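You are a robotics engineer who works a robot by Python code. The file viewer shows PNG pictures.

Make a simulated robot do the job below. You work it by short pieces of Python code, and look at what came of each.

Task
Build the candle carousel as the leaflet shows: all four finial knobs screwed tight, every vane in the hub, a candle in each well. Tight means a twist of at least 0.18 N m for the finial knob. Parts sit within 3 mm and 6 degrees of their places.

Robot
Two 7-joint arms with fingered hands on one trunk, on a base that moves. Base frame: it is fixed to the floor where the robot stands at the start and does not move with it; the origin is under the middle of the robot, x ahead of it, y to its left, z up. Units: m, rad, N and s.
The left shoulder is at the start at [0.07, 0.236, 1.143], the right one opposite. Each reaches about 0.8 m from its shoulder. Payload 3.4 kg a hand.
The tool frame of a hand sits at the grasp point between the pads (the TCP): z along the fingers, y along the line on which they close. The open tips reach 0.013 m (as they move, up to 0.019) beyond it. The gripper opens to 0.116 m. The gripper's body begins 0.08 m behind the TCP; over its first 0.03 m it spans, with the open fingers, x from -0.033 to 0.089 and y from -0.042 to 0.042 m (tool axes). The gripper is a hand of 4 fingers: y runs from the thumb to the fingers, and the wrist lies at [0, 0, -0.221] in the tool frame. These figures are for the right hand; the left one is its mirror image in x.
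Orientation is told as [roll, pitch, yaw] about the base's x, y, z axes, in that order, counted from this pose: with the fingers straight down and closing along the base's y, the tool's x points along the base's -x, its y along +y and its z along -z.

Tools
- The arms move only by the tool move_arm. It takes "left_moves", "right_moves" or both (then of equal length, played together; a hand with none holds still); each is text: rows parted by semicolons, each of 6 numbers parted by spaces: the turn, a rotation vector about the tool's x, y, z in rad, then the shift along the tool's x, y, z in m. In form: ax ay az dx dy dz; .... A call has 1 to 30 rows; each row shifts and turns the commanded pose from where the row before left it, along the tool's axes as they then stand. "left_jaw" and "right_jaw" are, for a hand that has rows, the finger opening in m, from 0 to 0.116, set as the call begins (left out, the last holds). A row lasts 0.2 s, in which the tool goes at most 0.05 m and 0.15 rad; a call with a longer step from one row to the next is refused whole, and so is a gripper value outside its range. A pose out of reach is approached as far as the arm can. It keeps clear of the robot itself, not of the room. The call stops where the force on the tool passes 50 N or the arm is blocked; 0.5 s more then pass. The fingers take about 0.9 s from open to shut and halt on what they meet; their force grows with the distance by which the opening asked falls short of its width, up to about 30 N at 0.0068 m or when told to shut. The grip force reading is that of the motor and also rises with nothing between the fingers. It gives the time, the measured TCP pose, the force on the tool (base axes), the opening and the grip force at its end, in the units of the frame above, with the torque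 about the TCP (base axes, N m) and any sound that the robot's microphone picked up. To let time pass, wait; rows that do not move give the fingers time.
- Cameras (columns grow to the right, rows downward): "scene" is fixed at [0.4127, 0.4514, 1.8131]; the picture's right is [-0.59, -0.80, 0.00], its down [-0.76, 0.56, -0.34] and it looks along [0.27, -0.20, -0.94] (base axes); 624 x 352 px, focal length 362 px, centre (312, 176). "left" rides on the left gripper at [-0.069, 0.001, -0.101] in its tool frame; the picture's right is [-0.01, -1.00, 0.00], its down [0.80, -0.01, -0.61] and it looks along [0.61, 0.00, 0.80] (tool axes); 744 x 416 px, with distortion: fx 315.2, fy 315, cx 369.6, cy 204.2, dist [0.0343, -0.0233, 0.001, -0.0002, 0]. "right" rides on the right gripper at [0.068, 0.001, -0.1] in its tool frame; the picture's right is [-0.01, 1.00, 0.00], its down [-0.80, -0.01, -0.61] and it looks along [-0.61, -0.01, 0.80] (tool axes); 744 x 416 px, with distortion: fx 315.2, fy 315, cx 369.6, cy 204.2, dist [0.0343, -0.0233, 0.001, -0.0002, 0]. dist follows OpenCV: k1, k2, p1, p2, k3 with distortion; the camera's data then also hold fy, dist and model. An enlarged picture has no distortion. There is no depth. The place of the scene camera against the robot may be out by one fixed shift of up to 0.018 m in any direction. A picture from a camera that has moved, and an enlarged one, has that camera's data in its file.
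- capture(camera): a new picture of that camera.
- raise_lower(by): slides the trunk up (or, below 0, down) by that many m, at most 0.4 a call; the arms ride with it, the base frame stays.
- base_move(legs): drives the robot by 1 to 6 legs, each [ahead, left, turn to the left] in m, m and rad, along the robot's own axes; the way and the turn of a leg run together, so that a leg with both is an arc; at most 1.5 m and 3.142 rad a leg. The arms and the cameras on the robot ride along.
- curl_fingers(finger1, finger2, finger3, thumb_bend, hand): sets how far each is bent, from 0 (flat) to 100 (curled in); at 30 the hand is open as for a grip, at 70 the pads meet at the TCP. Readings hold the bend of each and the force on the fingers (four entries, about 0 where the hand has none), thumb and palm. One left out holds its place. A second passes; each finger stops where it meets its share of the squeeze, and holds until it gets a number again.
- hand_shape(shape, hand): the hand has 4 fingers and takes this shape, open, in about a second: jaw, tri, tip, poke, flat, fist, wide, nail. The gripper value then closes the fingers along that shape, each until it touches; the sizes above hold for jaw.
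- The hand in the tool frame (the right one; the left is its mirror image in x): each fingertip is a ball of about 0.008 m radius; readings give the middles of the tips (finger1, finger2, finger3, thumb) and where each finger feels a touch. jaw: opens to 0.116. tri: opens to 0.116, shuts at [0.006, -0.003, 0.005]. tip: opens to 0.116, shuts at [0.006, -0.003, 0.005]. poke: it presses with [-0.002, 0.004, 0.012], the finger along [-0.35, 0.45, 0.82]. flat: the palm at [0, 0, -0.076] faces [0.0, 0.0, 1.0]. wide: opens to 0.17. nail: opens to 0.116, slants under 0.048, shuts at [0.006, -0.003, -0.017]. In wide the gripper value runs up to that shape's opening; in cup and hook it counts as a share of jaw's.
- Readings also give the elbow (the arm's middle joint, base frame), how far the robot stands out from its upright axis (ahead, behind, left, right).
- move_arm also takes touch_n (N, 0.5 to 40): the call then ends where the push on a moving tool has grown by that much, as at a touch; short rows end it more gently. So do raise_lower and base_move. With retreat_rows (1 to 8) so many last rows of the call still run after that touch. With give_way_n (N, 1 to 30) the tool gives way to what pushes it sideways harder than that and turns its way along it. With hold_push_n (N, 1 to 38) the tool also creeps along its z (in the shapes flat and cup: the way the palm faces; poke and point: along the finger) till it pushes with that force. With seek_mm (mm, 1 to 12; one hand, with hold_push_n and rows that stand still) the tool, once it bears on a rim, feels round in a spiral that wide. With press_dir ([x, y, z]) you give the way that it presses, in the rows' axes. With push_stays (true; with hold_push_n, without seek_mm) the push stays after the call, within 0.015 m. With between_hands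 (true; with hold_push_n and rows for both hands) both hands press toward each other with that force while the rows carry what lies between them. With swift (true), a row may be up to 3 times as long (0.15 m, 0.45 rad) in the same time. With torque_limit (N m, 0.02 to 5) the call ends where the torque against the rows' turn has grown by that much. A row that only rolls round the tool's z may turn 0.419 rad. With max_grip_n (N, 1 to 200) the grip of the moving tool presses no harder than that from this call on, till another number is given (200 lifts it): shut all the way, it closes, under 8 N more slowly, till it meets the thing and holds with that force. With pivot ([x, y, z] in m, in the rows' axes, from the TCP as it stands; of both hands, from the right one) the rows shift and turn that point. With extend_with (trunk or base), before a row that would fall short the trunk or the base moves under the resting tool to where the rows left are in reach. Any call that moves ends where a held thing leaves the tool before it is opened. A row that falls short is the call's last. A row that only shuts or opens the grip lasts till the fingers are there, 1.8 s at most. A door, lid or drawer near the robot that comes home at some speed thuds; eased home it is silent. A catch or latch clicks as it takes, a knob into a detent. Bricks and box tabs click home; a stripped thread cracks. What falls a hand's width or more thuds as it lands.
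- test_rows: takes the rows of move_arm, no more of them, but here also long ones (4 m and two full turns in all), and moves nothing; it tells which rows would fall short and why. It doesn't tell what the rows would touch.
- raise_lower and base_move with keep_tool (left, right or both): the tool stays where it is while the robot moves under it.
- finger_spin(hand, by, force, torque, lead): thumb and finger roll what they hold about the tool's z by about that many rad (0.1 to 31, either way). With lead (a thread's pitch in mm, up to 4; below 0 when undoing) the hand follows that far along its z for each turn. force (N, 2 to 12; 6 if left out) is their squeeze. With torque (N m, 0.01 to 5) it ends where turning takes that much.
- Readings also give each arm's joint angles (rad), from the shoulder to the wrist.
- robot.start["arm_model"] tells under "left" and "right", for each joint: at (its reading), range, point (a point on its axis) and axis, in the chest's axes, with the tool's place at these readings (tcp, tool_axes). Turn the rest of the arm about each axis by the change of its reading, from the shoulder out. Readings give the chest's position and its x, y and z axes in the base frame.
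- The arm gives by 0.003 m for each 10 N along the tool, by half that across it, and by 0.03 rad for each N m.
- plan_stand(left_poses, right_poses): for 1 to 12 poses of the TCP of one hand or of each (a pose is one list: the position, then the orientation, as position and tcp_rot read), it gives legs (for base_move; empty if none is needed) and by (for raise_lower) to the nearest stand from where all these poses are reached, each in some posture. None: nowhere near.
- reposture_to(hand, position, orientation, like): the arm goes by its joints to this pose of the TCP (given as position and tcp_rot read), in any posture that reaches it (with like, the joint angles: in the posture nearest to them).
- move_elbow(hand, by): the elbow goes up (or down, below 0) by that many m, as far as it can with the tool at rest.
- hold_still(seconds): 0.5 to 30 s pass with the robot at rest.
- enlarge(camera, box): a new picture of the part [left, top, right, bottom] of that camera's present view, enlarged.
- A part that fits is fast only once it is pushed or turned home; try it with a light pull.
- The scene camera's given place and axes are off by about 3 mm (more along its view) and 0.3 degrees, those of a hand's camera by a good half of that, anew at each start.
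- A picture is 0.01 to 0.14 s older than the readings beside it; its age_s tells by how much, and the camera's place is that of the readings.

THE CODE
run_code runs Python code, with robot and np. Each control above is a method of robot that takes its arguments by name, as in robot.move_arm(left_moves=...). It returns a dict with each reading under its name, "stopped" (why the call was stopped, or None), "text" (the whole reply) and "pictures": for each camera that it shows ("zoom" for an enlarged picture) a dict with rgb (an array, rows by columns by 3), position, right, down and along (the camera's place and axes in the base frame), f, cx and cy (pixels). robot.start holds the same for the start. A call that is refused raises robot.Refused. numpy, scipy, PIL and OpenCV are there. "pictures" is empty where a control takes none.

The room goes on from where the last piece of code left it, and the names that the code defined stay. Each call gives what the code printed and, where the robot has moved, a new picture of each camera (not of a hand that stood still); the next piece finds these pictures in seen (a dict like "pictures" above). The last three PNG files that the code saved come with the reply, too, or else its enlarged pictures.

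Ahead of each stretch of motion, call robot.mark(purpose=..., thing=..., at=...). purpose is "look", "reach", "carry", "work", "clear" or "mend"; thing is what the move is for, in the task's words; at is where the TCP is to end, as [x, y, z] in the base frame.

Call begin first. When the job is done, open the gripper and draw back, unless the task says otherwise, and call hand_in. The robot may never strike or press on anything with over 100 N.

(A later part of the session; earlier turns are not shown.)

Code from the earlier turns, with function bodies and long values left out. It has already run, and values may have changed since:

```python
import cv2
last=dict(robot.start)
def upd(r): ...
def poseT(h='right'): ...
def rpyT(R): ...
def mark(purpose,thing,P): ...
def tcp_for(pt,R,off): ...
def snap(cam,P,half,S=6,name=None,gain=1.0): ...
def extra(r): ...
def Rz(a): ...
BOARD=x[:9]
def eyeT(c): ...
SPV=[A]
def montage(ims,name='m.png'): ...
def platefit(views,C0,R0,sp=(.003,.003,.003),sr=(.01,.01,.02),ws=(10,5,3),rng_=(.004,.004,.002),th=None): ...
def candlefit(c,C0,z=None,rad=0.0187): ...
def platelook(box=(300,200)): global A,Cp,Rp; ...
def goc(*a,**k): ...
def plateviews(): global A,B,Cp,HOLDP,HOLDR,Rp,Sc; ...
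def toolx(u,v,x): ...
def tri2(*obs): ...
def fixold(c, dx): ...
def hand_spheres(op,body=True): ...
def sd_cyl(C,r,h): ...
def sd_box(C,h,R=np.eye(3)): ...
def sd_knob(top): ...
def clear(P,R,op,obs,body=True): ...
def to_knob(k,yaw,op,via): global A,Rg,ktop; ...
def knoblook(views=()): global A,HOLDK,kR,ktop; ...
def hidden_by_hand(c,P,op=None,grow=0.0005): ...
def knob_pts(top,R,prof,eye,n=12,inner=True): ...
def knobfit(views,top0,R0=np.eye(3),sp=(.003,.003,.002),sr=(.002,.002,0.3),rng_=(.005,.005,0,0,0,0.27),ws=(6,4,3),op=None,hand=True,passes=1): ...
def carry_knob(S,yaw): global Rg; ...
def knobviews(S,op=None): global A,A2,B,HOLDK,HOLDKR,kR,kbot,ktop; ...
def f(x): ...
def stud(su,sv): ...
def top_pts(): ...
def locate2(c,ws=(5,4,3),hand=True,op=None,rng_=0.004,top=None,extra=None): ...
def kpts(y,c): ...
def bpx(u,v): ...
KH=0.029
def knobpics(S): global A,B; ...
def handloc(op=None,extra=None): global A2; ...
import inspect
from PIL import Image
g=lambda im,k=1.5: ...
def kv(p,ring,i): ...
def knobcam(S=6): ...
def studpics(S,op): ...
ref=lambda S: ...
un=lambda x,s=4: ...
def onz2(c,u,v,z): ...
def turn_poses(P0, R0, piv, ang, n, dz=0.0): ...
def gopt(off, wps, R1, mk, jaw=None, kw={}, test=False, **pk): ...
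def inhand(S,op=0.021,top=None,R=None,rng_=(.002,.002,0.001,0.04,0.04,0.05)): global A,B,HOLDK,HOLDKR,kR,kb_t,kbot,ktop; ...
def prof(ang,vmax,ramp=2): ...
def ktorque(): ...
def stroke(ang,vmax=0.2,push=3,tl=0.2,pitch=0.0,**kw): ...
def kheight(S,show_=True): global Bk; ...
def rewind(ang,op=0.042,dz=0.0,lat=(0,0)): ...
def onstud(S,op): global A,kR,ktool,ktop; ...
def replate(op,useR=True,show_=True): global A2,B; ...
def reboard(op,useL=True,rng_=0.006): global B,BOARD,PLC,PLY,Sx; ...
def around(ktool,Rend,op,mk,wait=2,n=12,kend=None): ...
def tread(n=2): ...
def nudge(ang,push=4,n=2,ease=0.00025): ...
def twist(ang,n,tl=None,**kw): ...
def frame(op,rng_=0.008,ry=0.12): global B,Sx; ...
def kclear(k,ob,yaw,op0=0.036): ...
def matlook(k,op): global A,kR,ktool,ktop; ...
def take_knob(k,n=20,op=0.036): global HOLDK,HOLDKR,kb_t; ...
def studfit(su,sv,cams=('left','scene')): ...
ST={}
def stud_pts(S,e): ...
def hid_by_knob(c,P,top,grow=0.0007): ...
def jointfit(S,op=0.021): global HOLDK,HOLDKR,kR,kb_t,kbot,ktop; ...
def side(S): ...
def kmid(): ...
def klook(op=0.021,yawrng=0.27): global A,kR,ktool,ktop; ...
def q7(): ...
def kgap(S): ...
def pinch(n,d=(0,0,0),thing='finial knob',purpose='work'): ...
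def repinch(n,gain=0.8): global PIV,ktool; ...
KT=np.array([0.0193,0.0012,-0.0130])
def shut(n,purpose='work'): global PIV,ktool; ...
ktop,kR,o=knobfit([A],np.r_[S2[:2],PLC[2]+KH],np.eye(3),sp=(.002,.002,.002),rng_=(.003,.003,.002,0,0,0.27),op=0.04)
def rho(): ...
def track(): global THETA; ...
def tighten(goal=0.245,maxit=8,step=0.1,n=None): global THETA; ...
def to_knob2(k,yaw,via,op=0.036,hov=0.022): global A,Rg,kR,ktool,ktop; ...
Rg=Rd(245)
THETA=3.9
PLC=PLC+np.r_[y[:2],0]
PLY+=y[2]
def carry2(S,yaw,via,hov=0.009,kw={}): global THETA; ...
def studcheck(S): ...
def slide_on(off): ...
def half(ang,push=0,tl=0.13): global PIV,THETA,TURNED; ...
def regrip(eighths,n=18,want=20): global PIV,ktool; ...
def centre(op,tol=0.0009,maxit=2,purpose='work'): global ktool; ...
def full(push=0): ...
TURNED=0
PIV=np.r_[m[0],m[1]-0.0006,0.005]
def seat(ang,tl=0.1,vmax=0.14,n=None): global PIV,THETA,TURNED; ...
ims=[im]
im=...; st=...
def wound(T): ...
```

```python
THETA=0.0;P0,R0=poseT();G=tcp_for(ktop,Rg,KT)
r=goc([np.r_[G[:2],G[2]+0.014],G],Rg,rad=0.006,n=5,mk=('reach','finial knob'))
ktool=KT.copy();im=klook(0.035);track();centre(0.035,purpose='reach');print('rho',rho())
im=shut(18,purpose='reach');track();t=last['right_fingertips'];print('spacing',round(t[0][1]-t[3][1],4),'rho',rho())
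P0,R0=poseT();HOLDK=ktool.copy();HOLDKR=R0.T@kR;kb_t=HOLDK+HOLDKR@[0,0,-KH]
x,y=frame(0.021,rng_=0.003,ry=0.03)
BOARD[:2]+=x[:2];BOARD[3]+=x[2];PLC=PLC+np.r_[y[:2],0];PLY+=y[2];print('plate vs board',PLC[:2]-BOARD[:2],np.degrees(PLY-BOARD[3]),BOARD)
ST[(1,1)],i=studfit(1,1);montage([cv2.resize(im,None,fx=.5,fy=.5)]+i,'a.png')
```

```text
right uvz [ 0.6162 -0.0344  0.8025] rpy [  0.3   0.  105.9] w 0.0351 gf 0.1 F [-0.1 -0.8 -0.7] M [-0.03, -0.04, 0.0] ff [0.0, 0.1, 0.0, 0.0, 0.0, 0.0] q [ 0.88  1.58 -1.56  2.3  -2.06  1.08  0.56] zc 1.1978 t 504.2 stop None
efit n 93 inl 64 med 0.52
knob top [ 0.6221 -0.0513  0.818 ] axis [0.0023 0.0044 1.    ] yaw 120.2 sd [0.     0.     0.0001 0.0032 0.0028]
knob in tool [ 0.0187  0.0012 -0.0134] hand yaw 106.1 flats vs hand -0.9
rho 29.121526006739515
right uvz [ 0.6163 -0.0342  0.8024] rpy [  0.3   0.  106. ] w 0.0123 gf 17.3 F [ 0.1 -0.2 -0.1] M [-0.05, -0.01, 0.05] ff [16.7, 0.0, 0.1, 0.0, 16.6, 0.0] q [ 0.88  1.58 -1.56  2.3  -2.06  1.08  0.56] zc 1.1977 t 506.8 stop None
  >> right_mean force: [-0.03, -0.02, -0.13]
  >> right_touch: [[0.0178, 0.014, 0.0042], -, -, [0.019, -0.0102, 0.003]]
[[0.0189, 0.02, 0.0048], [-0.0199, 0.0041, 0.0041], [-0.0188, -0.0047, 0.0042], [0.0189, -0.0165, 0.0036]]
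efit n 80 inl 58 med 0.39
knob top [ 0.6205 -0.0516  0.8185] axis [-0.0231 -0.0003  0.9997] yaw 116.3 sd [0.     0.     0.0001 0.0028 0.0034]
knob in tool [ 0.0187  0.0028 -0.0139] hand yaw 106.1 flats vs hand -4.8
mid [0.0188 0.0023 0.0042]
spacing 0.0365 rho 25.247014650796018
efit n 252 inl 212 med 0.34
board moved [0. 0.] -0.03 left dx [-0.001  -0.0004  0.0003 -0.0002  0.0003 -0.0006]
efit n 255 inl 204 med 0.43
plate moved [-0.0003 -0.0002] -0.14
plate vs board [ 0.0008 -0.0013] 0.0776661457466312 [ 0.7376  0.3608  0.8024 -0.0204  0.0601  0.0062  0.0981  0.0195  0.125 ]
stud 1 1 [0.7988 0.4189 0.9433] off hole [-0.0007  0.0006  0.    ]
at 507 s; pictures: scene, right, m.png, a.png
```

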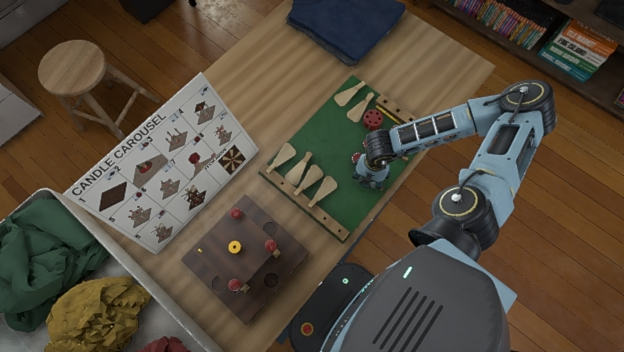

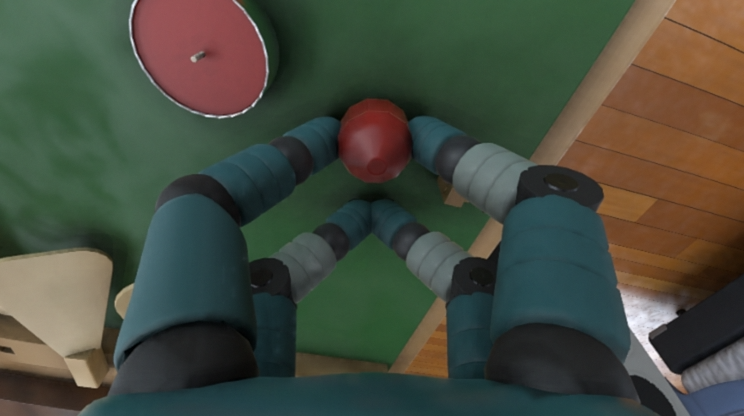

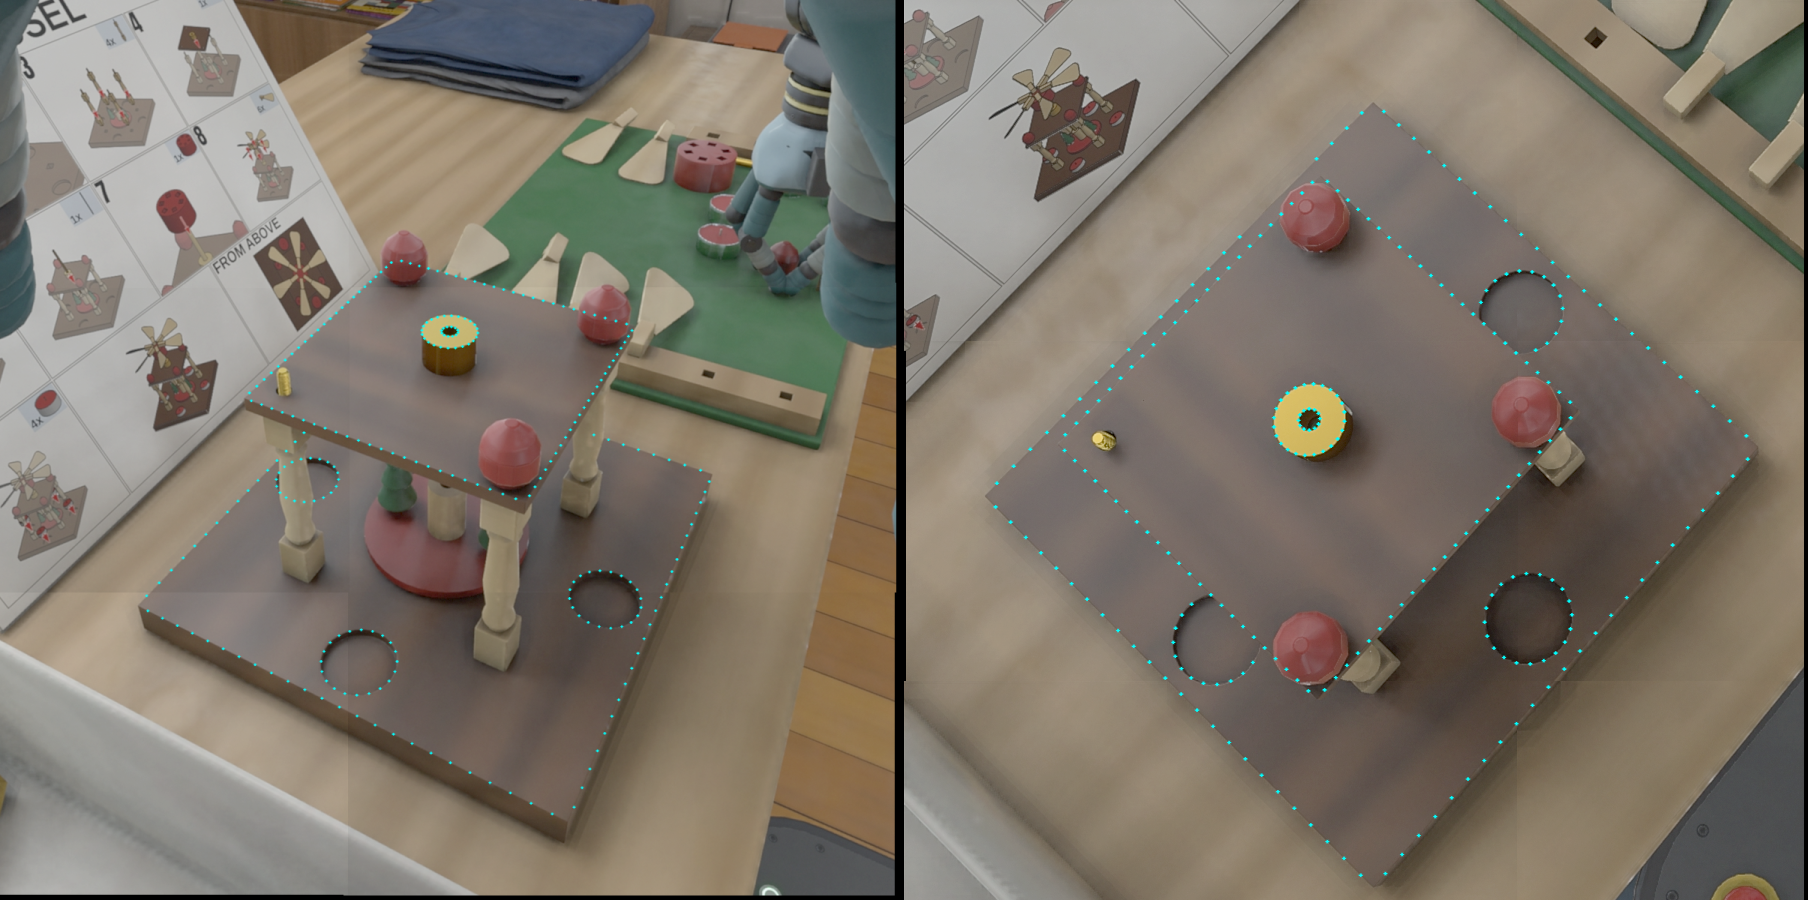

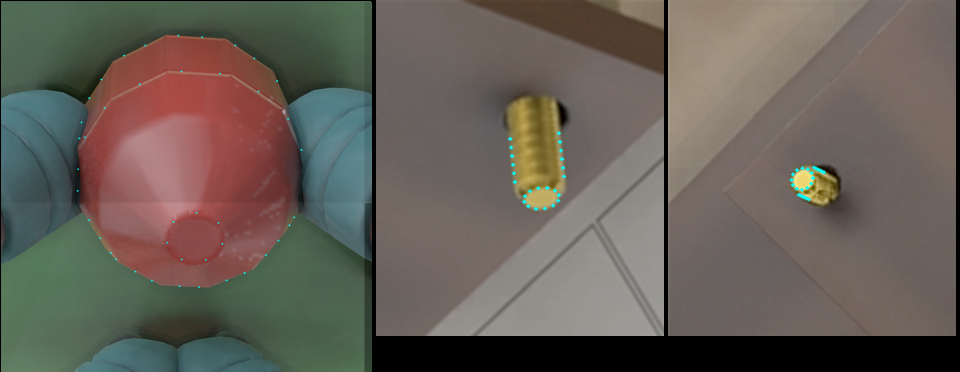

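```python
S4=ST[(1,1)]
carry2(S4,314,[[0.70,0.10,0.985]])
jointfit(S4)
```

```text
right uvz [0.8105 0.4029 0.9672] rpy [  0.3  -0.5 -46.2] w 0.0123 gf 17.6 F [-1.1  0.5 -0.4] M [-0.01, 0.01, -0.01] ff [17.0, 0.0, 0.0, 0.0, 17.0, 0.0] q [ 1.48 -0.14 -1.46  1.07 -1.73  1.63 -2.71] zc 1.1968 t 513.9 stop None
  >> right_touch: [[0.0182, 0.0147, 0.0034], -, -, [0.0191, -0.0118, 0.0043]]
efit n 70 inl 53 med 0.39
efit n 83 inl 55 med 0.47
knob top [0.7994 0.4166 0.9797] axis [0.007  0.0069 1.    ] yaw -37.0 sd [0.     0.     0.0001 0.0036 0.0029]
dx [-0.0011  0.0003 -0.0006 -0.0002 -0.0001 -0.0001] base-stud [ 0.0004 -0.0025  0.0074] base in tool [0.0189 0.0022 0.0152] axis in tool [-0.0082  0.016  -0.9998]
efit n 56 inl 49 med 0.35
rho 24.184415995139886
efit n 358 inl 274 med 0.4
base - stud [ 0.0005 -0.0024  0.0083] axis [0.007 0.004 1.   ] dxA [-0.001   0.0001  0.0003  0.0025 -0.0006 -0.0013]
at 514 s; pictures: scene, right
```

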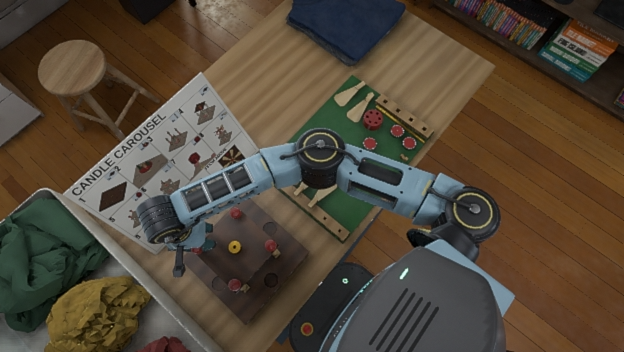

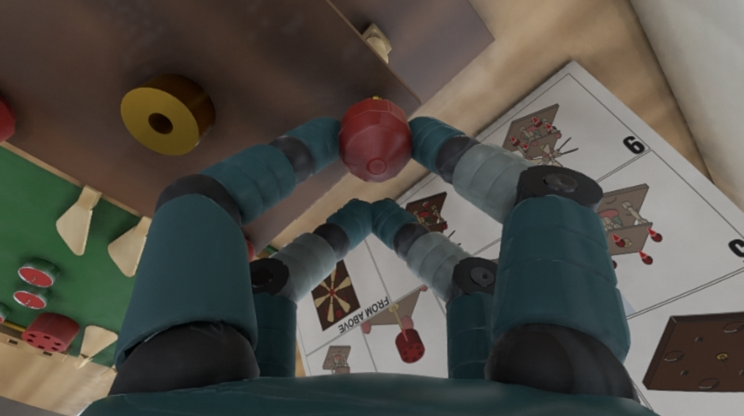

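```python
studcheck(S4)
```

```text
at 514 s; pictures: none, as the robot has not moved
```

View /workdir/runs/start0/a.png

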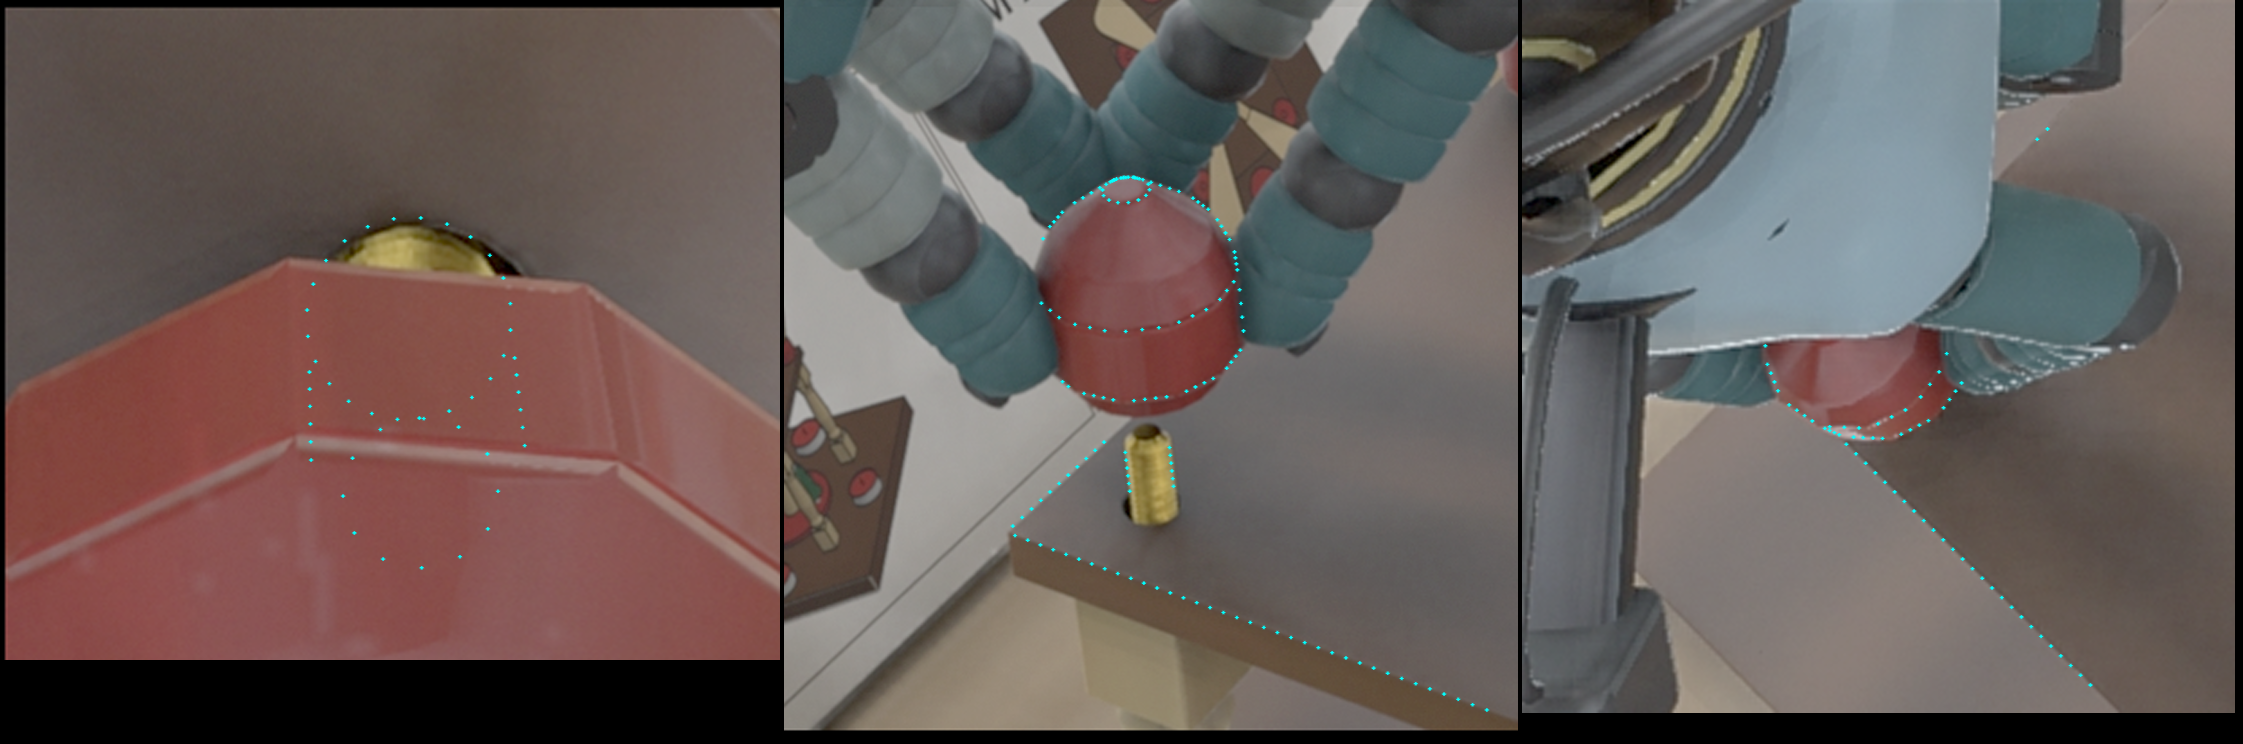

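```python
d=slide_on(np.array([0.0004,-0.0023,0.008]))
ktool=HOLDK.copy();i0=klook();track();print('rho',rho(),kmid());ims=[i0,side(S4)]
if 0.0085<d<0.013 and last['stopped']:
    TURNED=0;m=kmid();PIV=np.r_[m[0],m[1]-0.0006,0.005]
    ims+=full(3);ims.append(regrip(7));ims+=full()
montage([cv2.resize(i,None,fx=.4,fy=.4) for i in ims])
```

```text
right uvz [0.8102 0.4046 0.9477] rpy [  0.3  -0.5 -46.2] w 0.0126 gf 17.9 F [ 1.8 -0.7  2.5] M [0.0, 0.04, -0.01] ff [18.3, 0.0, 0.0, 0.1, 17.3, 0.0] q [ 1.44 -0.15 -1.48  1.06 -1.74  1.6  -2.71] zc 1.1968 t 517.2 stop None
  >> right_touch: [[0.0174, 0.0131, 0.0048], -, -, [0.019, -0.0112, 0.0043]]
sunk 0.0103
efit n 81 inl 54 med 0.4
knob top [0.7978 0.4182 0.9624] axis [-0.0057 -0.0051  1.    ] yaw -37.2 sd [0.     0.     0.0001 0.003  0.0027]
knob in tool [ 0.0185  0.0017 -0.0142] hand yaw -46.2 flats vs hand -6.0
rho 23.976594188389498 [0.0187 0.0018 0.0042]
at 517 s; pictures: scene, right, m.png
```

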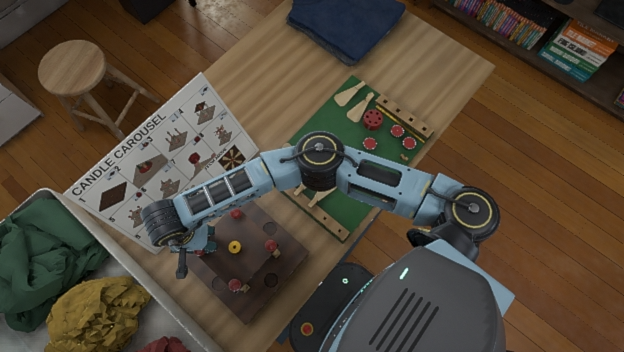

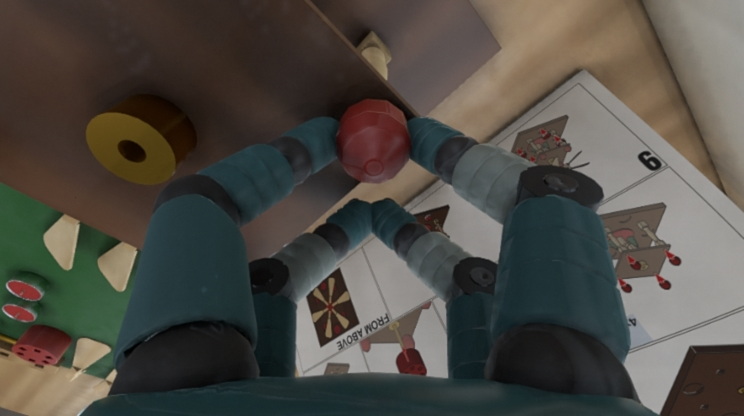

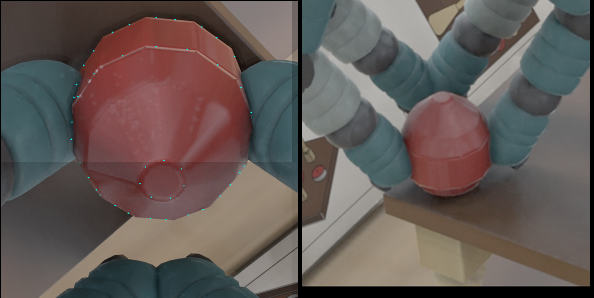

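```python
TURNED=0;m=kmid();PIV=np.r_[m[0],m[1]-0.0006,0.005]
ims=full(3);ims.append(regrip(7));ims+=full()
montage([cv2.resize(i,None,fx=.4,fy=.4) for i in ims])
```

```text
right uvz [0.781  0.4281 0.9467] rpy [  0.1   0.3 156.7] w 0.0128 gf 17.9 F [ 1.4 -0.2  3. ] M [0.01, -0.05, 0.04] ff [17.7, 0.0, 0.0, 0.1, 18.3, 0.0] q [ 1.38 -0.2  -1.41  1.1  -1.84  1.66  0.11] zc 1.1968 t 522.0 stop None
  >> right_touch: [[0.0182, 0.0121, 0.0039], -, -, [0.0196, -0.0128, 0.004]]
torque about knob 0.032 [[0.0187, 0.0179, 0.0044], [-0.0199, 0.0041, 0.0041], [-0.0188, -0.0047, 0.0042], [0.0197, -0.0174, 0.0037]]
efit n 85 inl 59 med 0.39
knob top [0.797  0.4215 0.9601] axis [-0.0126  0.003   0.9999] yaw 166.4 sd [0.     0.     0.0001 0.0031 0.0027]
knob in tool [ 0.019   0.0014 -0.0147] hand yaw 156.8 flats vs hand -5.4
turns 0.44 rho 24.6 mid [0.0191 0.0014 0.0042]
right uvz [0.8168 0.4186 0.9462] rpy [-0.4 -0.2 -0.5] w 0.0129 gf 18.3 F [-0.5  0.   3.3] M [-0.02, 0.05, 0.05] ff [18.2, 0.0, 0.0, 0.1, 18.3, 0.1] q [ 1.33 -0.26 -1.28  0.91 -1.98  1.7   2.68] zc 1.1968 t 526.7 stop None
  >> right_touch: [[0.0174, 0.0129, 0.0041], -, -, [0.0193, -0.0118, 0.0041]]
torque about knob 0.05 [[0.0185, 0.0183, 0.002], [-0.0199, 0.0041, 0.0041], [-0.0188, -0.0047, 0.0042], [0.0197, -0.0174, 0.0037]]
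efit n 86 inl 63 med 0.48
knob top [0.801  0.4195 0.9609] axis [-0.0012  0.      1.    ] yaw 9.8 sd [0.     0.     0.0001 0.0031 0.0028]
knob in tool [ 0.0189  0.0011 -0.0146] hand yaw -0.3 flats vs hand -4.9
turns 0.87 rho 25.1 mid [0.0189 0.0013 0.0042]
right uvz [0.7975 0.401  0.9459] rpy [  0.1   0.5 -85.5] w 0.041 gf 0.0 F [ 0.9 -0.5  0.2] M [0.01, -0.01, -0.04] ff [0.1, 0.0, 0.0, 0.1, 0.1, 0.0] q [ 1.47 -0.1  -1.52  1.16 -1.68  1.57 -1.97] zc 1.1937 t 531.5 stop None
efit n 92 inl 69 med 0.5
knob top [0.7982 0.4202 0.96  ] axis [-0.0095 -0.0017  1.    ] yaw -79.8 sd [0.     0.     0.0001 0.0028 0.0025]
knob in tool [ 0.0196  0.0031 -0.0151] hand yaw -85.4 flats vs hand -9.5
rho 20.5
efit n 89 inl 62 med 0.6
knob top [0.7978 0.4181 0.961 ] axis [-0.0079 -0.0046  1.    ] yaw -79.8 sd [0.     0.     0.0001 0.0034 0.0029]
knob in tool [ 0.0194  0.0013 -0.0139] hand yaw -85.4 flats vs hand -9.5
right uvz [0.7985 0.3995 0.947 ] rpy [  0.1   0.6 -85.5] w 0.0141 gf 18.2 F [-0.6 -0.4 -0.3] M [-0.04, -0.04, 0.01] ff [15.3, 0.0, 0.0, 0.0, 15.7, 0.0] q [ 1.47 -0.1  -1.52  1.15 -1.68  1.57 -1.98] zc 1.1937 t 534.7 stop None
  >> right_mean force: [-0.43, -0.33, 0.0]
  >> right_touch: [[0.0188, 0.0135, 0.004], -, -, [0.0186, -0.0108, 0.0036]]
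[[0.0189, 0.0189, 0.0045], [-0.019, 0.005, 0.0045], [-0.0195, -0.0057, 0.0042], [0.0186, -0.0158, 0.0043]]
efit n 81 inl 53 med 0.38
knob top [0.7982 0.4179 0.9609] axis [ 0.0019 -0.0059  1.    ] yaw -79.9 sd [0.     0.     0.0001 0.0028 0.0031]
knob in tool [ 0.0193  0.002  -0.0138] hand yaw -85.4 flats vs hand -9.5
mid [0.0192 0.002  0.0042]
rho 20.5 spacing 0.0347
right uvz [0.7862 0.4341 0.9459] rpy [ -0.2  -0.2 138.3] w 0.0142 gf 18.1 F [-1.4 -3.  -0.4] M [-0.05, 0.05, -0.04] ff [17.4, 0.0, 0.0, 0.0, 15.5, 0.0] q [ 1.4  -0.23 -1.43  1.03 -1.8   1.64  0.4 ] zc 1.1933 t 539.1 stop None
  >> right_touch: [[0.0194, 0.0141, 0.0042], -, -, [0.0196, -0.0111, 0.0031]]
torque about knob 0.019 [[0.0189, 0.0189, 0.0045], [-0.019, 0.005, 0.0045], [-0.0195, -0.0057, 0.0042], [0.0191, -0.0161, 0.0031]]
efit n 81 inl 58 med 0.5
knob top [0.7991 0.4214 0.9596] axis [-0.0059  0.0086  0.9999] yaw 145.4 sd [0.     0.     0.0001 0.0029 0.003 ]
knob in tool [ 0.0191  0.0021 -0.0137] hand yaw 138.4 flats vs hand -8.0
turns 1.25 rho 22.0 mid [0.0193 0.0022 0.0042]
right uvz [0.8183 0.4196 0.9473] rpy [ 0.3 -0.4  2.1] w 0.0134 gf 17.8 F [-1.2 -0.2 -0.7] M [0.01, -0.1, 0.04] ff [15.3, 0.0, 0.0, 0.0, 15.7, 0.0] q [ 1.34 -0.25 -1.3   0.92 -1.96  1.68  2.65] zc 1.195 t 544.2 stop None
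  >> right_touch: [[0.0194, 0.013, 0.0025], -, -, [0.02, -0.012, 0.0039]]
torque about knob 0.034 [[0.0192, 0.0179, 0.0046], [-0.019, 0.005, 0.0045], [-0.0195, -0.0057, 0.0042], [0.0182, -0.0165, 0.004]]
efit n 84 inl 58 med 0.36
knob top [0.8007 0.419  0.96  ] axis [ 0.0021 -0.0007  1.    ] yaw 9.5 sd [0.     0.     0.0001 0.003  0.0028]
knob in tool [ 0.0191  0.0016 -0.0129] hand yaw 2.2 flats vs hand -7.7
turns 1.63 rho 22.3 mid [0.0193 0.0016 0.0042]
at 544 s; pictures: scene, right, m.png
```

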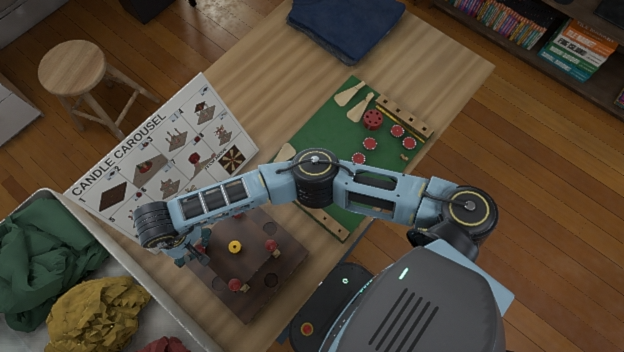

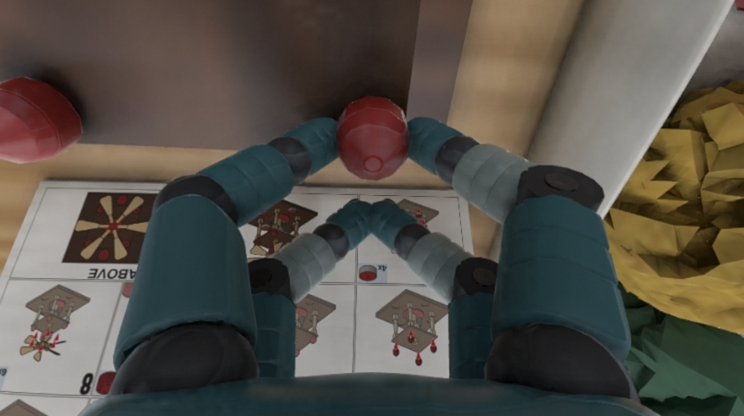

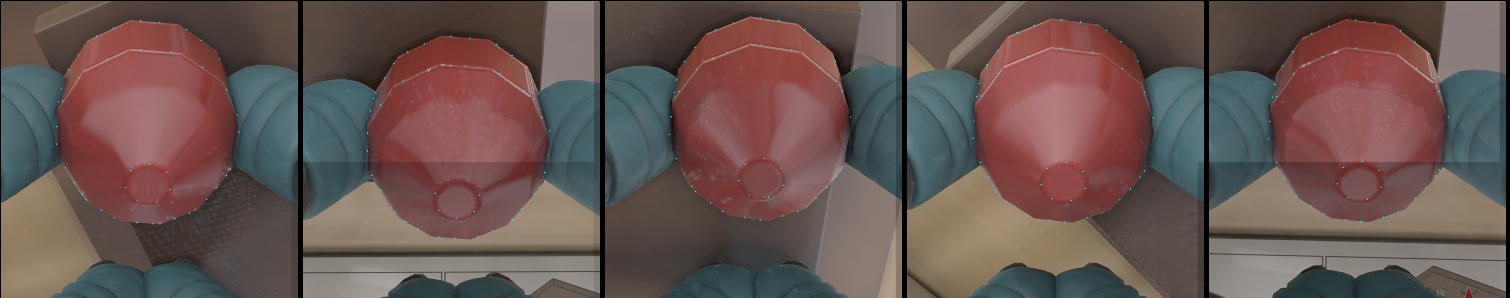

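```python
src=inspect.getsource(regrip).replace('if q7()-ang<-2.88','if q7()-0.985*ang<-2.87');exec(src)
ims=[regrip(7)];ims+=full();ims.append(regrip(7,n=24,want=19))
im,st=seat(2.98*2*np.pi-TURNED,vmax=0.13,n=29);ims.append(im)
if not st: im,st=seat(min(1.95,2.6-q7()),vmax=0.068);ims.append(im)
montage([cv2.resize(i,None,fx=.4,fy=.4) for i in ims])
```

```text
right uvz [0.8134 0.4069 0.948 ] rpy [ -0.1   0.3 -41.1] w 0.0406 gf 0.1 F [ 0.2 -0.3  0.1] M [-0.01, 0.0, 0.0] ff [0.0, 0.0, 0.0, 0.1, 0.1, 0.1] q [ 1.49 -0.17 -1.54  1.01 -1.66  1.56 -2.82] zc 1.1949 t 549.9 stop None
efit n 92 inl 67 med 0.54
knob top [0.799  0.419  0.9591] axis [ 0.0037 -0.0038  1.    ] yaw -20.1 sd [0.     0.     0.0001 0.0028 0.0025]
knob in tool [ 0.0193  0.0011 -0.0116] hand yaw -41.1 flats vs hand 6.0
rho 21.0
right uvz [0.8136 0.4061 0.9451] rpy [ -0.3   0.2 -40.6] w 0.017 gf 17.8 F [-0.5  0.1 -0.1] M [0.01, -0.04, 0.04] ff [15.5, 0.0, 0.0, 0.1, 16.1, 0.0] q [ 1.49 -0.17 -1.54  1.01 -1.66  1.56 -2.83] zc 1.1948 t 552.2 stop None
  >> right_mean force: [-0.25, -0.17, 0.14]
  >> right_touch: [[0.0187, 0.0128, 0.0033], -, -, [0.0179, -0.0118, 0.0031]]
[[0.019, 0.0179, 0.0036], [-0.0189, 0.0075, 0.0026], [-0.0185, -0.0024, 0.0021], [0.0183, -0.0174, 0.0034]]
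efit n 83 inl 59 med 0.41
knob top [0.8007 0.4184 0.9599] axis [ 0.0066 -0.0053  1.    ] yaw -18.8 sd [0.     0.     0.0001 0.0034 0.0026]
knob in tool [ 0.0192  0.0016 -0.0132] hand yaw -40.5 flats vs hand 6.7
mid [0.0193 0.0017 0.0042]
rho 21.7 spacing 0.0353
right uvz [0.7822 0.4276 0.947 ] rpy [ -0.1  -0.6 158.8] w 0.0164 gf 18.2 F [ 0.3 -1.1  0.7] M [-0.02, 0.03, 0.02] ff [16.4, 0.1, 0.0, 0.0, 16.0, 0.1] q [ 1.41 -0.2  -1.45  1.09 -1.77  1.63  0.07] zc 1.1933 t 556.9 stop None
  >> right_touch: [[0.0193, 0.0132, 0.0034], -, -, [0.0175, -0.0118, 0.0032]]
torque about knob 0.037 [[0.019, 0.0179, 0.0036], [-0.0189, 0.0075, 0.0026], [-0.0195, -0.0034, 0.002], [0.0183, -0.0174, 0.0034]]
efit n 83 inl 62 med 0.44
knob top [0.7974 0.42   0.96  ] axis [-0.0088  0.002   1.    ] yaw -178.1 sd [0.     0.     0.0001 0.0031 0.0028]
knob in tool [ 0.0191  0.0017 -0.0134] hand yaw 158.9 flats vs hand 8.0
turns 2.08 rho 23.0 mid [0.0194 0.0017 0.0042]
right uvz [0.8192 0.4176 0.9458] rpy [ 0.2  0.2 -1.6] w 0.0163 gf 17.6 F [-1.6 -0.9  0.3] M [0.05, -0.06, 0.05] ff [16.3, 0.0, 0.1, 0.0, 16.9, 0.1] q [ 1.35 -0.25 -1.31  0.9  -1.94  1.68  2.7 ] zc 1.1946 t 561.5 stop None
  >> right_touch: [[0.0188, 0.0131, 0.0026], -, -, [0.0179, -0.0116, 0.0025]]
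torque about knob 0.031 [[0.019, 0.0179, 0.0036], [-0.0189, 0.0075, 0.0026], [-0.0195, -0.0034, 0.002], [0.0179, -0.0159, 0.0036]]
efit n 84 inl 63 med 0.37
knob top [0.7993 0.4202 0.9589] axis [ 0.0045 -0.0042  1.    ] yaw 21.4 sd [0.     0.     0.0001 0.003  0.0027]
knob in tool [ 0.0195  0.0017 -0.0128] hand yaw -1.6 flats vs hand 7.9
turns 2.52 rho 22.9 mid [0.0195 0.0017 0.0042]
right uvz [0.8127 0.407  0.9465] rpy [ -0.2   0.2 -42.7] w 0.0392 gf 0.1 F [ 0.4 -1.3 -0.1] M [-0.01, -0.02, -0.01] ff [0.0, 0.0, 0.0, 0.0, 0.1, 0.0] q [ 1.49 -0.17 -1.54  1.01 -1.66  1.56 -2.79] zc 1.1936 t 566.7 stop None
efit n 92 inl 58 med 0.64
knob top [0.8011 0.4198 0.9594] axis [ 0.0008 -0.0078  1.    ] yaw -37.7 sd [0.     0.     0.0001 0.0032 0.003 ]
knob in tool [ 0.0194  0.0017 -0.0128] hand yaw -42.6 flats vs hand -10.1
rho 19.9
right uvz [0.8133 0.4057 0.9451] rpy [ -0.2   0.2 -42.8] w 0.0147 gf 24.2 F [-0.7 -1.3 -0.3] M [0.0, -0.06, 0.01] ff [17.8, 0.0, 0.1, 0.0, 19.2, 0.1] q [ 1.49 -0.16 -1.54  1.02 -1.66  1.56 -2.79] zc 1.1936 t 568.8 stop None
  >> right_mean force: [-0.21, -0.37, 0.26]
  >> right_touch: [[0.0186, 0.0143, 0.0046], -, -, [0.0186, -0.0101, 0.0033]]
[[0.019, 0.0188, 0.0039], [-0.0191, 0.0081, 0.0027], [-0.0198, -0.0026, 0.0017], [0.0181, -0.0156, 0.0045]]
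efit n 81 inl 58 med 0.53
knob top [0.801  0.4198 0.9595] axis [ 0.0011 -0.0043  1.    ] yaw -37.9 sd [0.     0.     0.0001 0.0038 0.0031]
knob in tool [ 0.0196  0.0023 -0.0132] hand yaw -42.7 flats vs hand -10.2
mid [0.0196 0.0024 0.0042]
rho 19.8 spacing 0.0344
  >> right_touch: [[0.0185, 0.0147, 0.0039], -, -, [0.0194, -0.0115, 0.003]]
efit n 81 inl 62 med 0.35
knob top [0.798  0.4218 0.9599] axis [-0.0068  0.0056  1.    ] yaw 158.4 sd [0.     0.     0.0001 0.0032 0.0027]
knob in tool [ 0.0194  0.0027 -0.0133] hand yaw 152.5 flats vs hand -9.1
turns 2.98 T 0.016 rho 20.9 mid [0.0197 0.0027 0.0042] ff 28.3 F [-1.1, -2.1, -0.6] q7 0.171
  >> right_touch: [[0.0195, 0.0147, 0.0045], -, -, [0.02, -0.0115, 0.0041]]
  >> stopped in row 16 (right hand): the torque grew by the amount asked; the commanded pose is now the measured one
efit n 80 inl 58 med 0.48
knob top [0.7996 0.4222 0.9607] axis [-0.0053  0.0135  0.9999] yaw 104.2 sd [0.     0.     0.0001 0.003  0.0033]
knob in tool [ 0.0193  0.0028 -0.0132] hand yaw 97.2 flats vs hand -8.0
turns 3.13 T 0.053 rho 22.0 mid [0.0196 0.0026 0.0042] ff 27.6 F [-0.3, -1.6, 0.5] q7 1.045
at 579 s; pictures: scene, right, m.png
```

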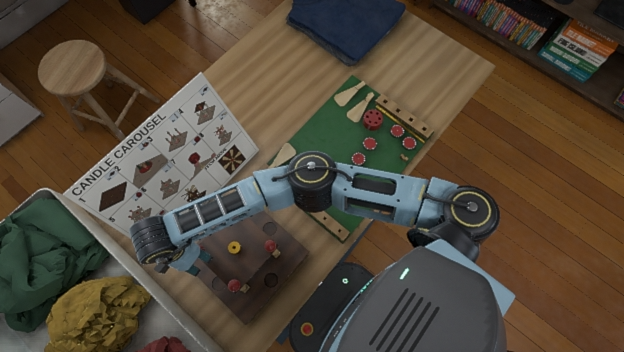

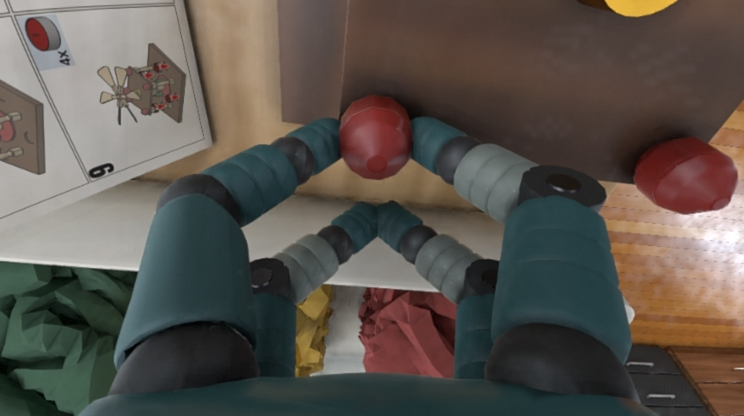

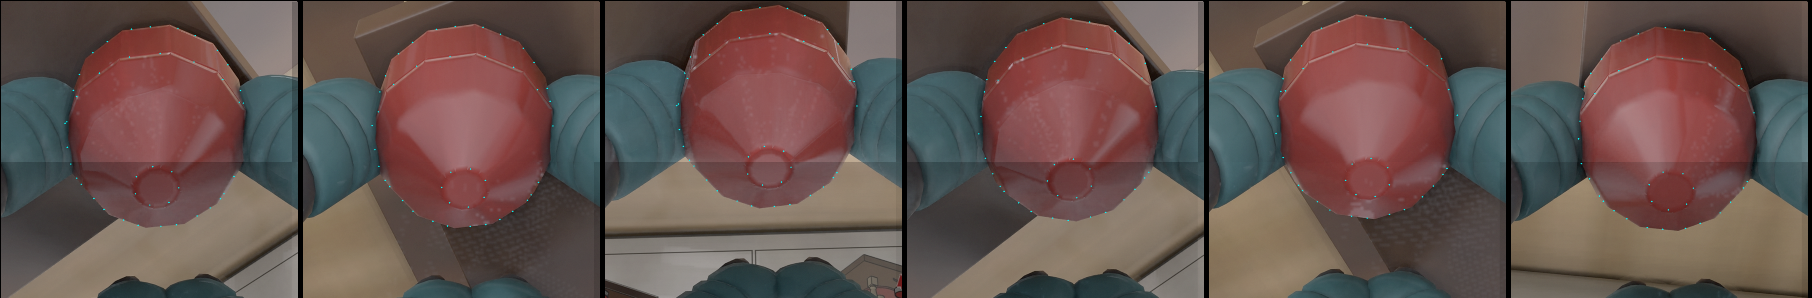

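```python
Ts=tighten(goal=0.25,maxit=8,step=0.14)
```

```text
>> right_touch: [[0.0184, 0.0133, 0.0029], -, -, [0.0184, -0.0115, 0.0044]]
efit n 81 inl 56 med 0.45
knob top [0.7993 0.4219 0.9594] axis [-0.0002  0.0127  0.9999] yaw 98.4 sd [0.     0.     0.0001 0.0031 0.0031]
knob in tool [ 0.0193  0.0028 -0.0133] hand yaw 89.3 flats vs hand -5.9
  step 0.14 T 0.145 rho 24.1 theta -921.6 x 0.0196 ff 28.1 F [-0.1, -1.5, -0.4]
  >> right_touch: [[0.0181, 0.0142, 0.0035], -, -, [0.0182, -0.0105, 0.0037]]
efit n 79 inl 54 med 0.52
knob top [0.8011 0.4242 0.9592] axis [0.0022 0.0147 0.9999] yaw 92.6 sd [0.     0.     0.0001 0.0029 0.0039]
knob in tool [ 0.019   0.0027 -0.0132] hand yaw 81.3 flats vs hand -3.8
  step 0.14 T 0.185 rho 26.2 theta -927.4 x 0.0194 ff 28.7 F [-0.8, -1.1, -0.1]
  >> right_touch: [[0.0182, 0.0137, 0.003], -, -, [0.0173, -0.0112, 0.0035]]
efit n 80 inl 60 med 0.37
knob top [0.8002 0.4224 0.9601] axis [-0.0041  0.0155  0.9999] yaw 86.5 sd [0.     0.     0.0001 0.0029 0.0031]
knob in tool [ 0.0194  0.0027 -0.0133] hand yaw 73.3 flats vs hand -1.8
  step 0.14 T 0.24 rho 28.2 theta -933.5 x 0.0197 ff 29.0 F [-1.7, -2.4, -0.5]
  >> right_touch: [[0.0178, 0.0142, 0.0029], -, -, [0.0186, -0.0117, 0.0043]]
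efit n 81 inl 64 med 0.37
knob top [0.8005 0.4224 0.959 ] axis [-0.0005  0.0103  0.9999] yaw 82.6 sd [0.     0.     0.0001 0.0029 0.0031]
knob in tool [ 0.0196  0.0024 -0.0133] hand yaw 69.5 flats vs hand -2.0
  step 0.07 T 0.248 rho 28.0 theta -937.4 x 0.0199 ff 29.6 F [-0.8, 0.6, 0.2]
  >> right_touch: [[0.0184, 0.0143, 0.0035], -, -, [0.0195, -0.0112, 0.0041]]
efit n 81 inl 59 med 0.39
knob top [0.7999 0.422  0.9587] axis [0.0069 0.0052 1.    ] yaw 79.4 sd [0.     0.     0.0001 0.003  0.0032]
knob in tool [ 0.02    0.0022 -0.013 ] hand yaw 65.6 flats vs hand -1.2
  step 0.07 T 0.225 rho 28.8 theta -940.6 x 0.0202 ff 29.1 F [-0.5, -1.2, 0.5]
  >> right_touch: [[0.0184, 0.0137, 0.0033], -, -, [0.0192, -0.0109, 0.0042]]
efit n 86 inl 71 med 0.38
knob top [0.8012 0.4211 0.9589] axis [0.0032 0.0088 1.    ] yaw 76.3 sd [0.     0.     0.0001 0.0028 0.0028]
knob in tool [ 0.02    0.0021 -0.0132] hand yaw 61.5 flats vs hand -0.2
  step 0.07 T 0.252 rho 29.8 theta -943.7 x 0.0201 ff 29.6 F [-0.9, -0.3, 0.6]
at 586 s; pictures: scene, right, m.png
```

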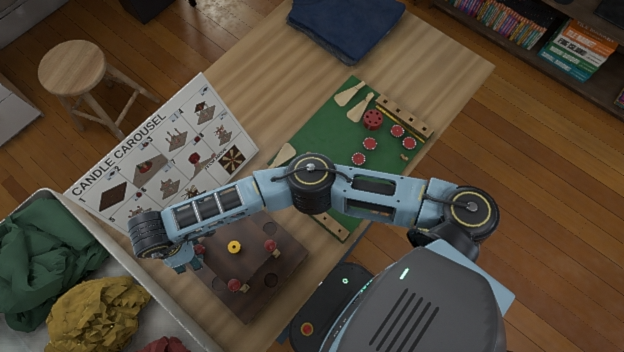

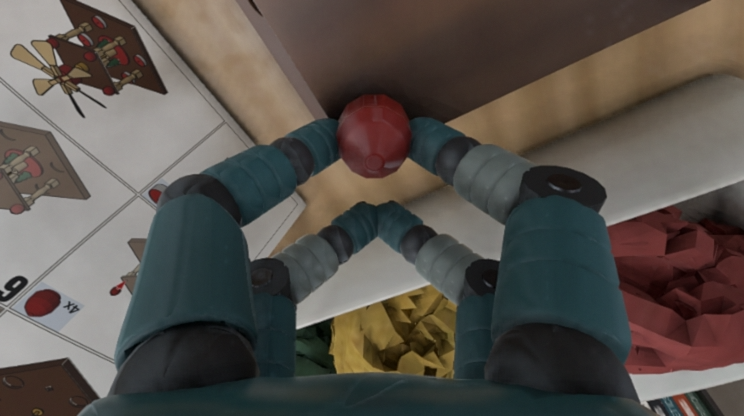

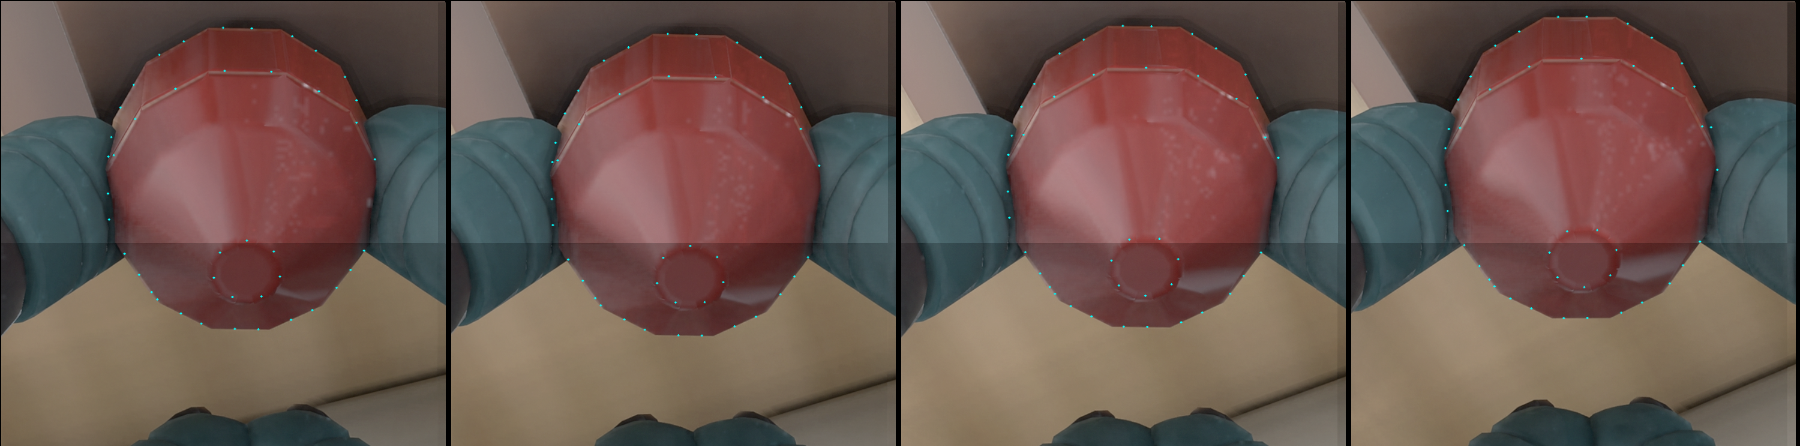

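```python
x,y=frame(0.021,rng_=0.012,ry=0.15)
```

```text
efit n 231 inl 170 med 0.46
board moved [0.0001 0.0001] 0.04 left dx [ 0.0006 -0.0004 -0.0009 -0.0003 -0.0002  0.0005]
efit n 201 inl 124 med 0.73
plate moved [0.0006 0.0007] 0.24
at 586 s; pictures: m.png
```

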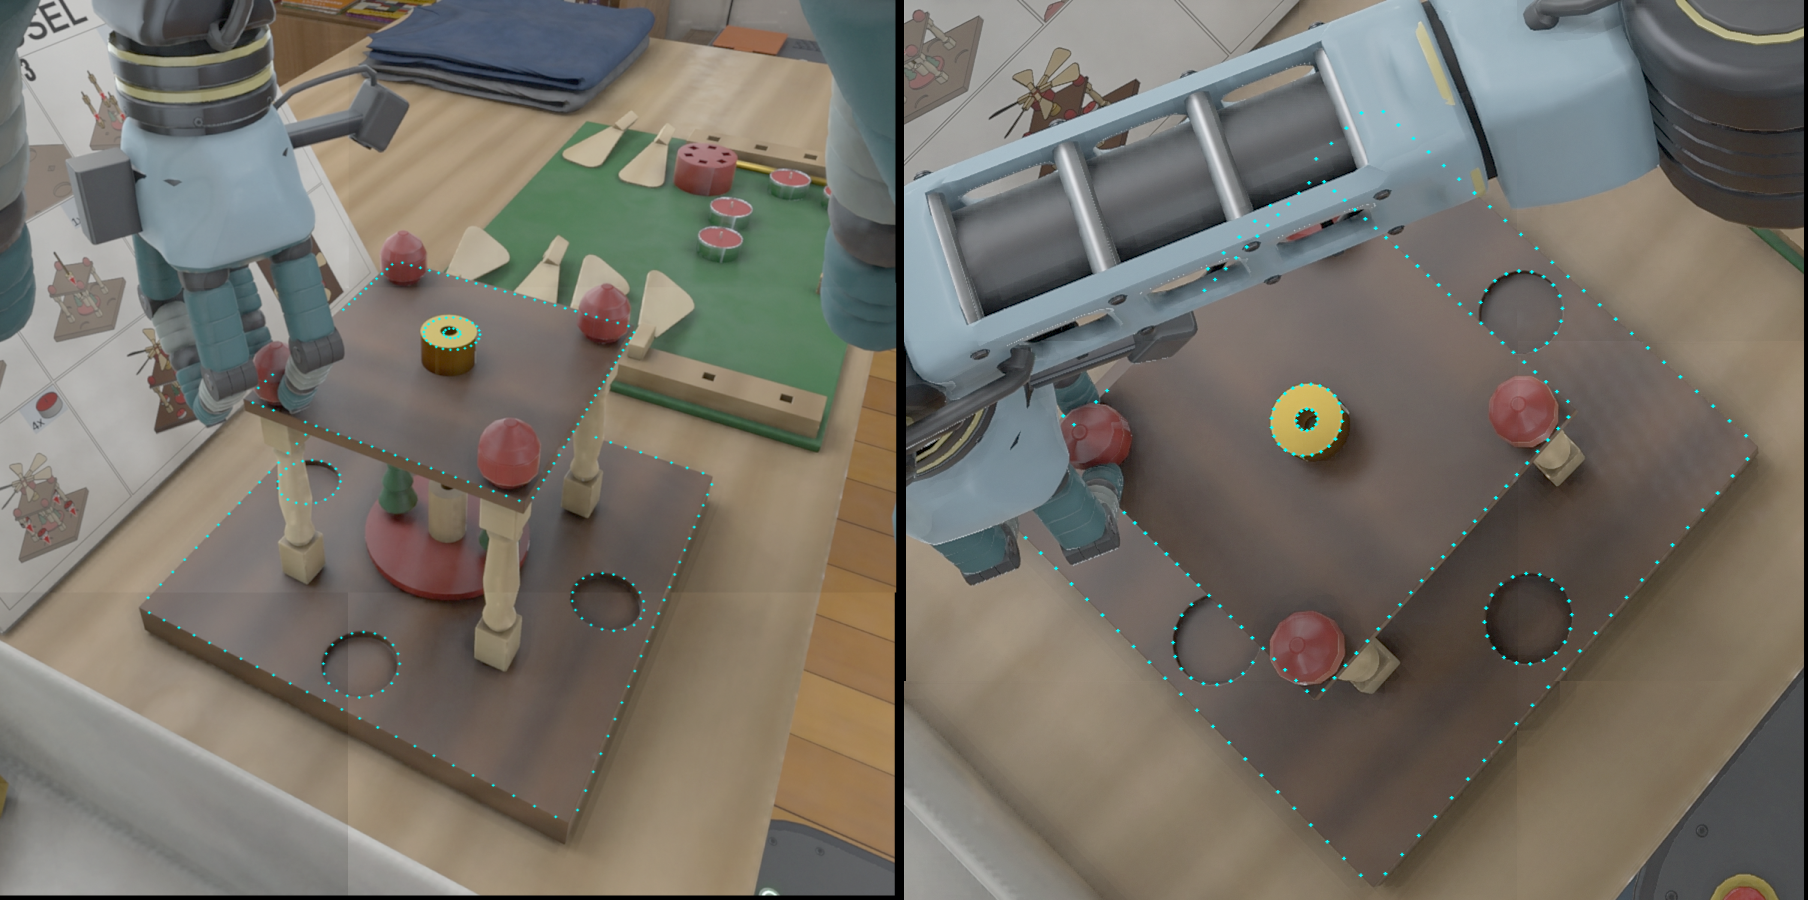

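```python
Sp=snap('scene',[0.66,-0.23,0.79],(62,55),S=6)
Image.fromarray(g(Sp['rgb'],1.6)).resize((1488,1320),Image.LANCZOS).save('a.png')
print(type(SPV),[ (v['rgb'].shape) for v in SPV] if isinstance(SPV,(list,tuple)) else (SPV.keys() if isinstance(SPV,dict) else None))
Lf=snap('scene',[1.0,0.31,0.90],(100,95),S=6)
im=g(Lf['rgb'],1.1);M=cv2.getRotationMatrix2D((600,570),-41,1.0);Image.fromarray(cv2.warpAffine(im,M,(1200,1140),flags=cv2.INTER_CUBIC)).save('b.png')
```

```text
<class 'list'> [(868, 880, 3), (880, 2080, 3)]
at 586 s; pictures: a.png, b.png
```

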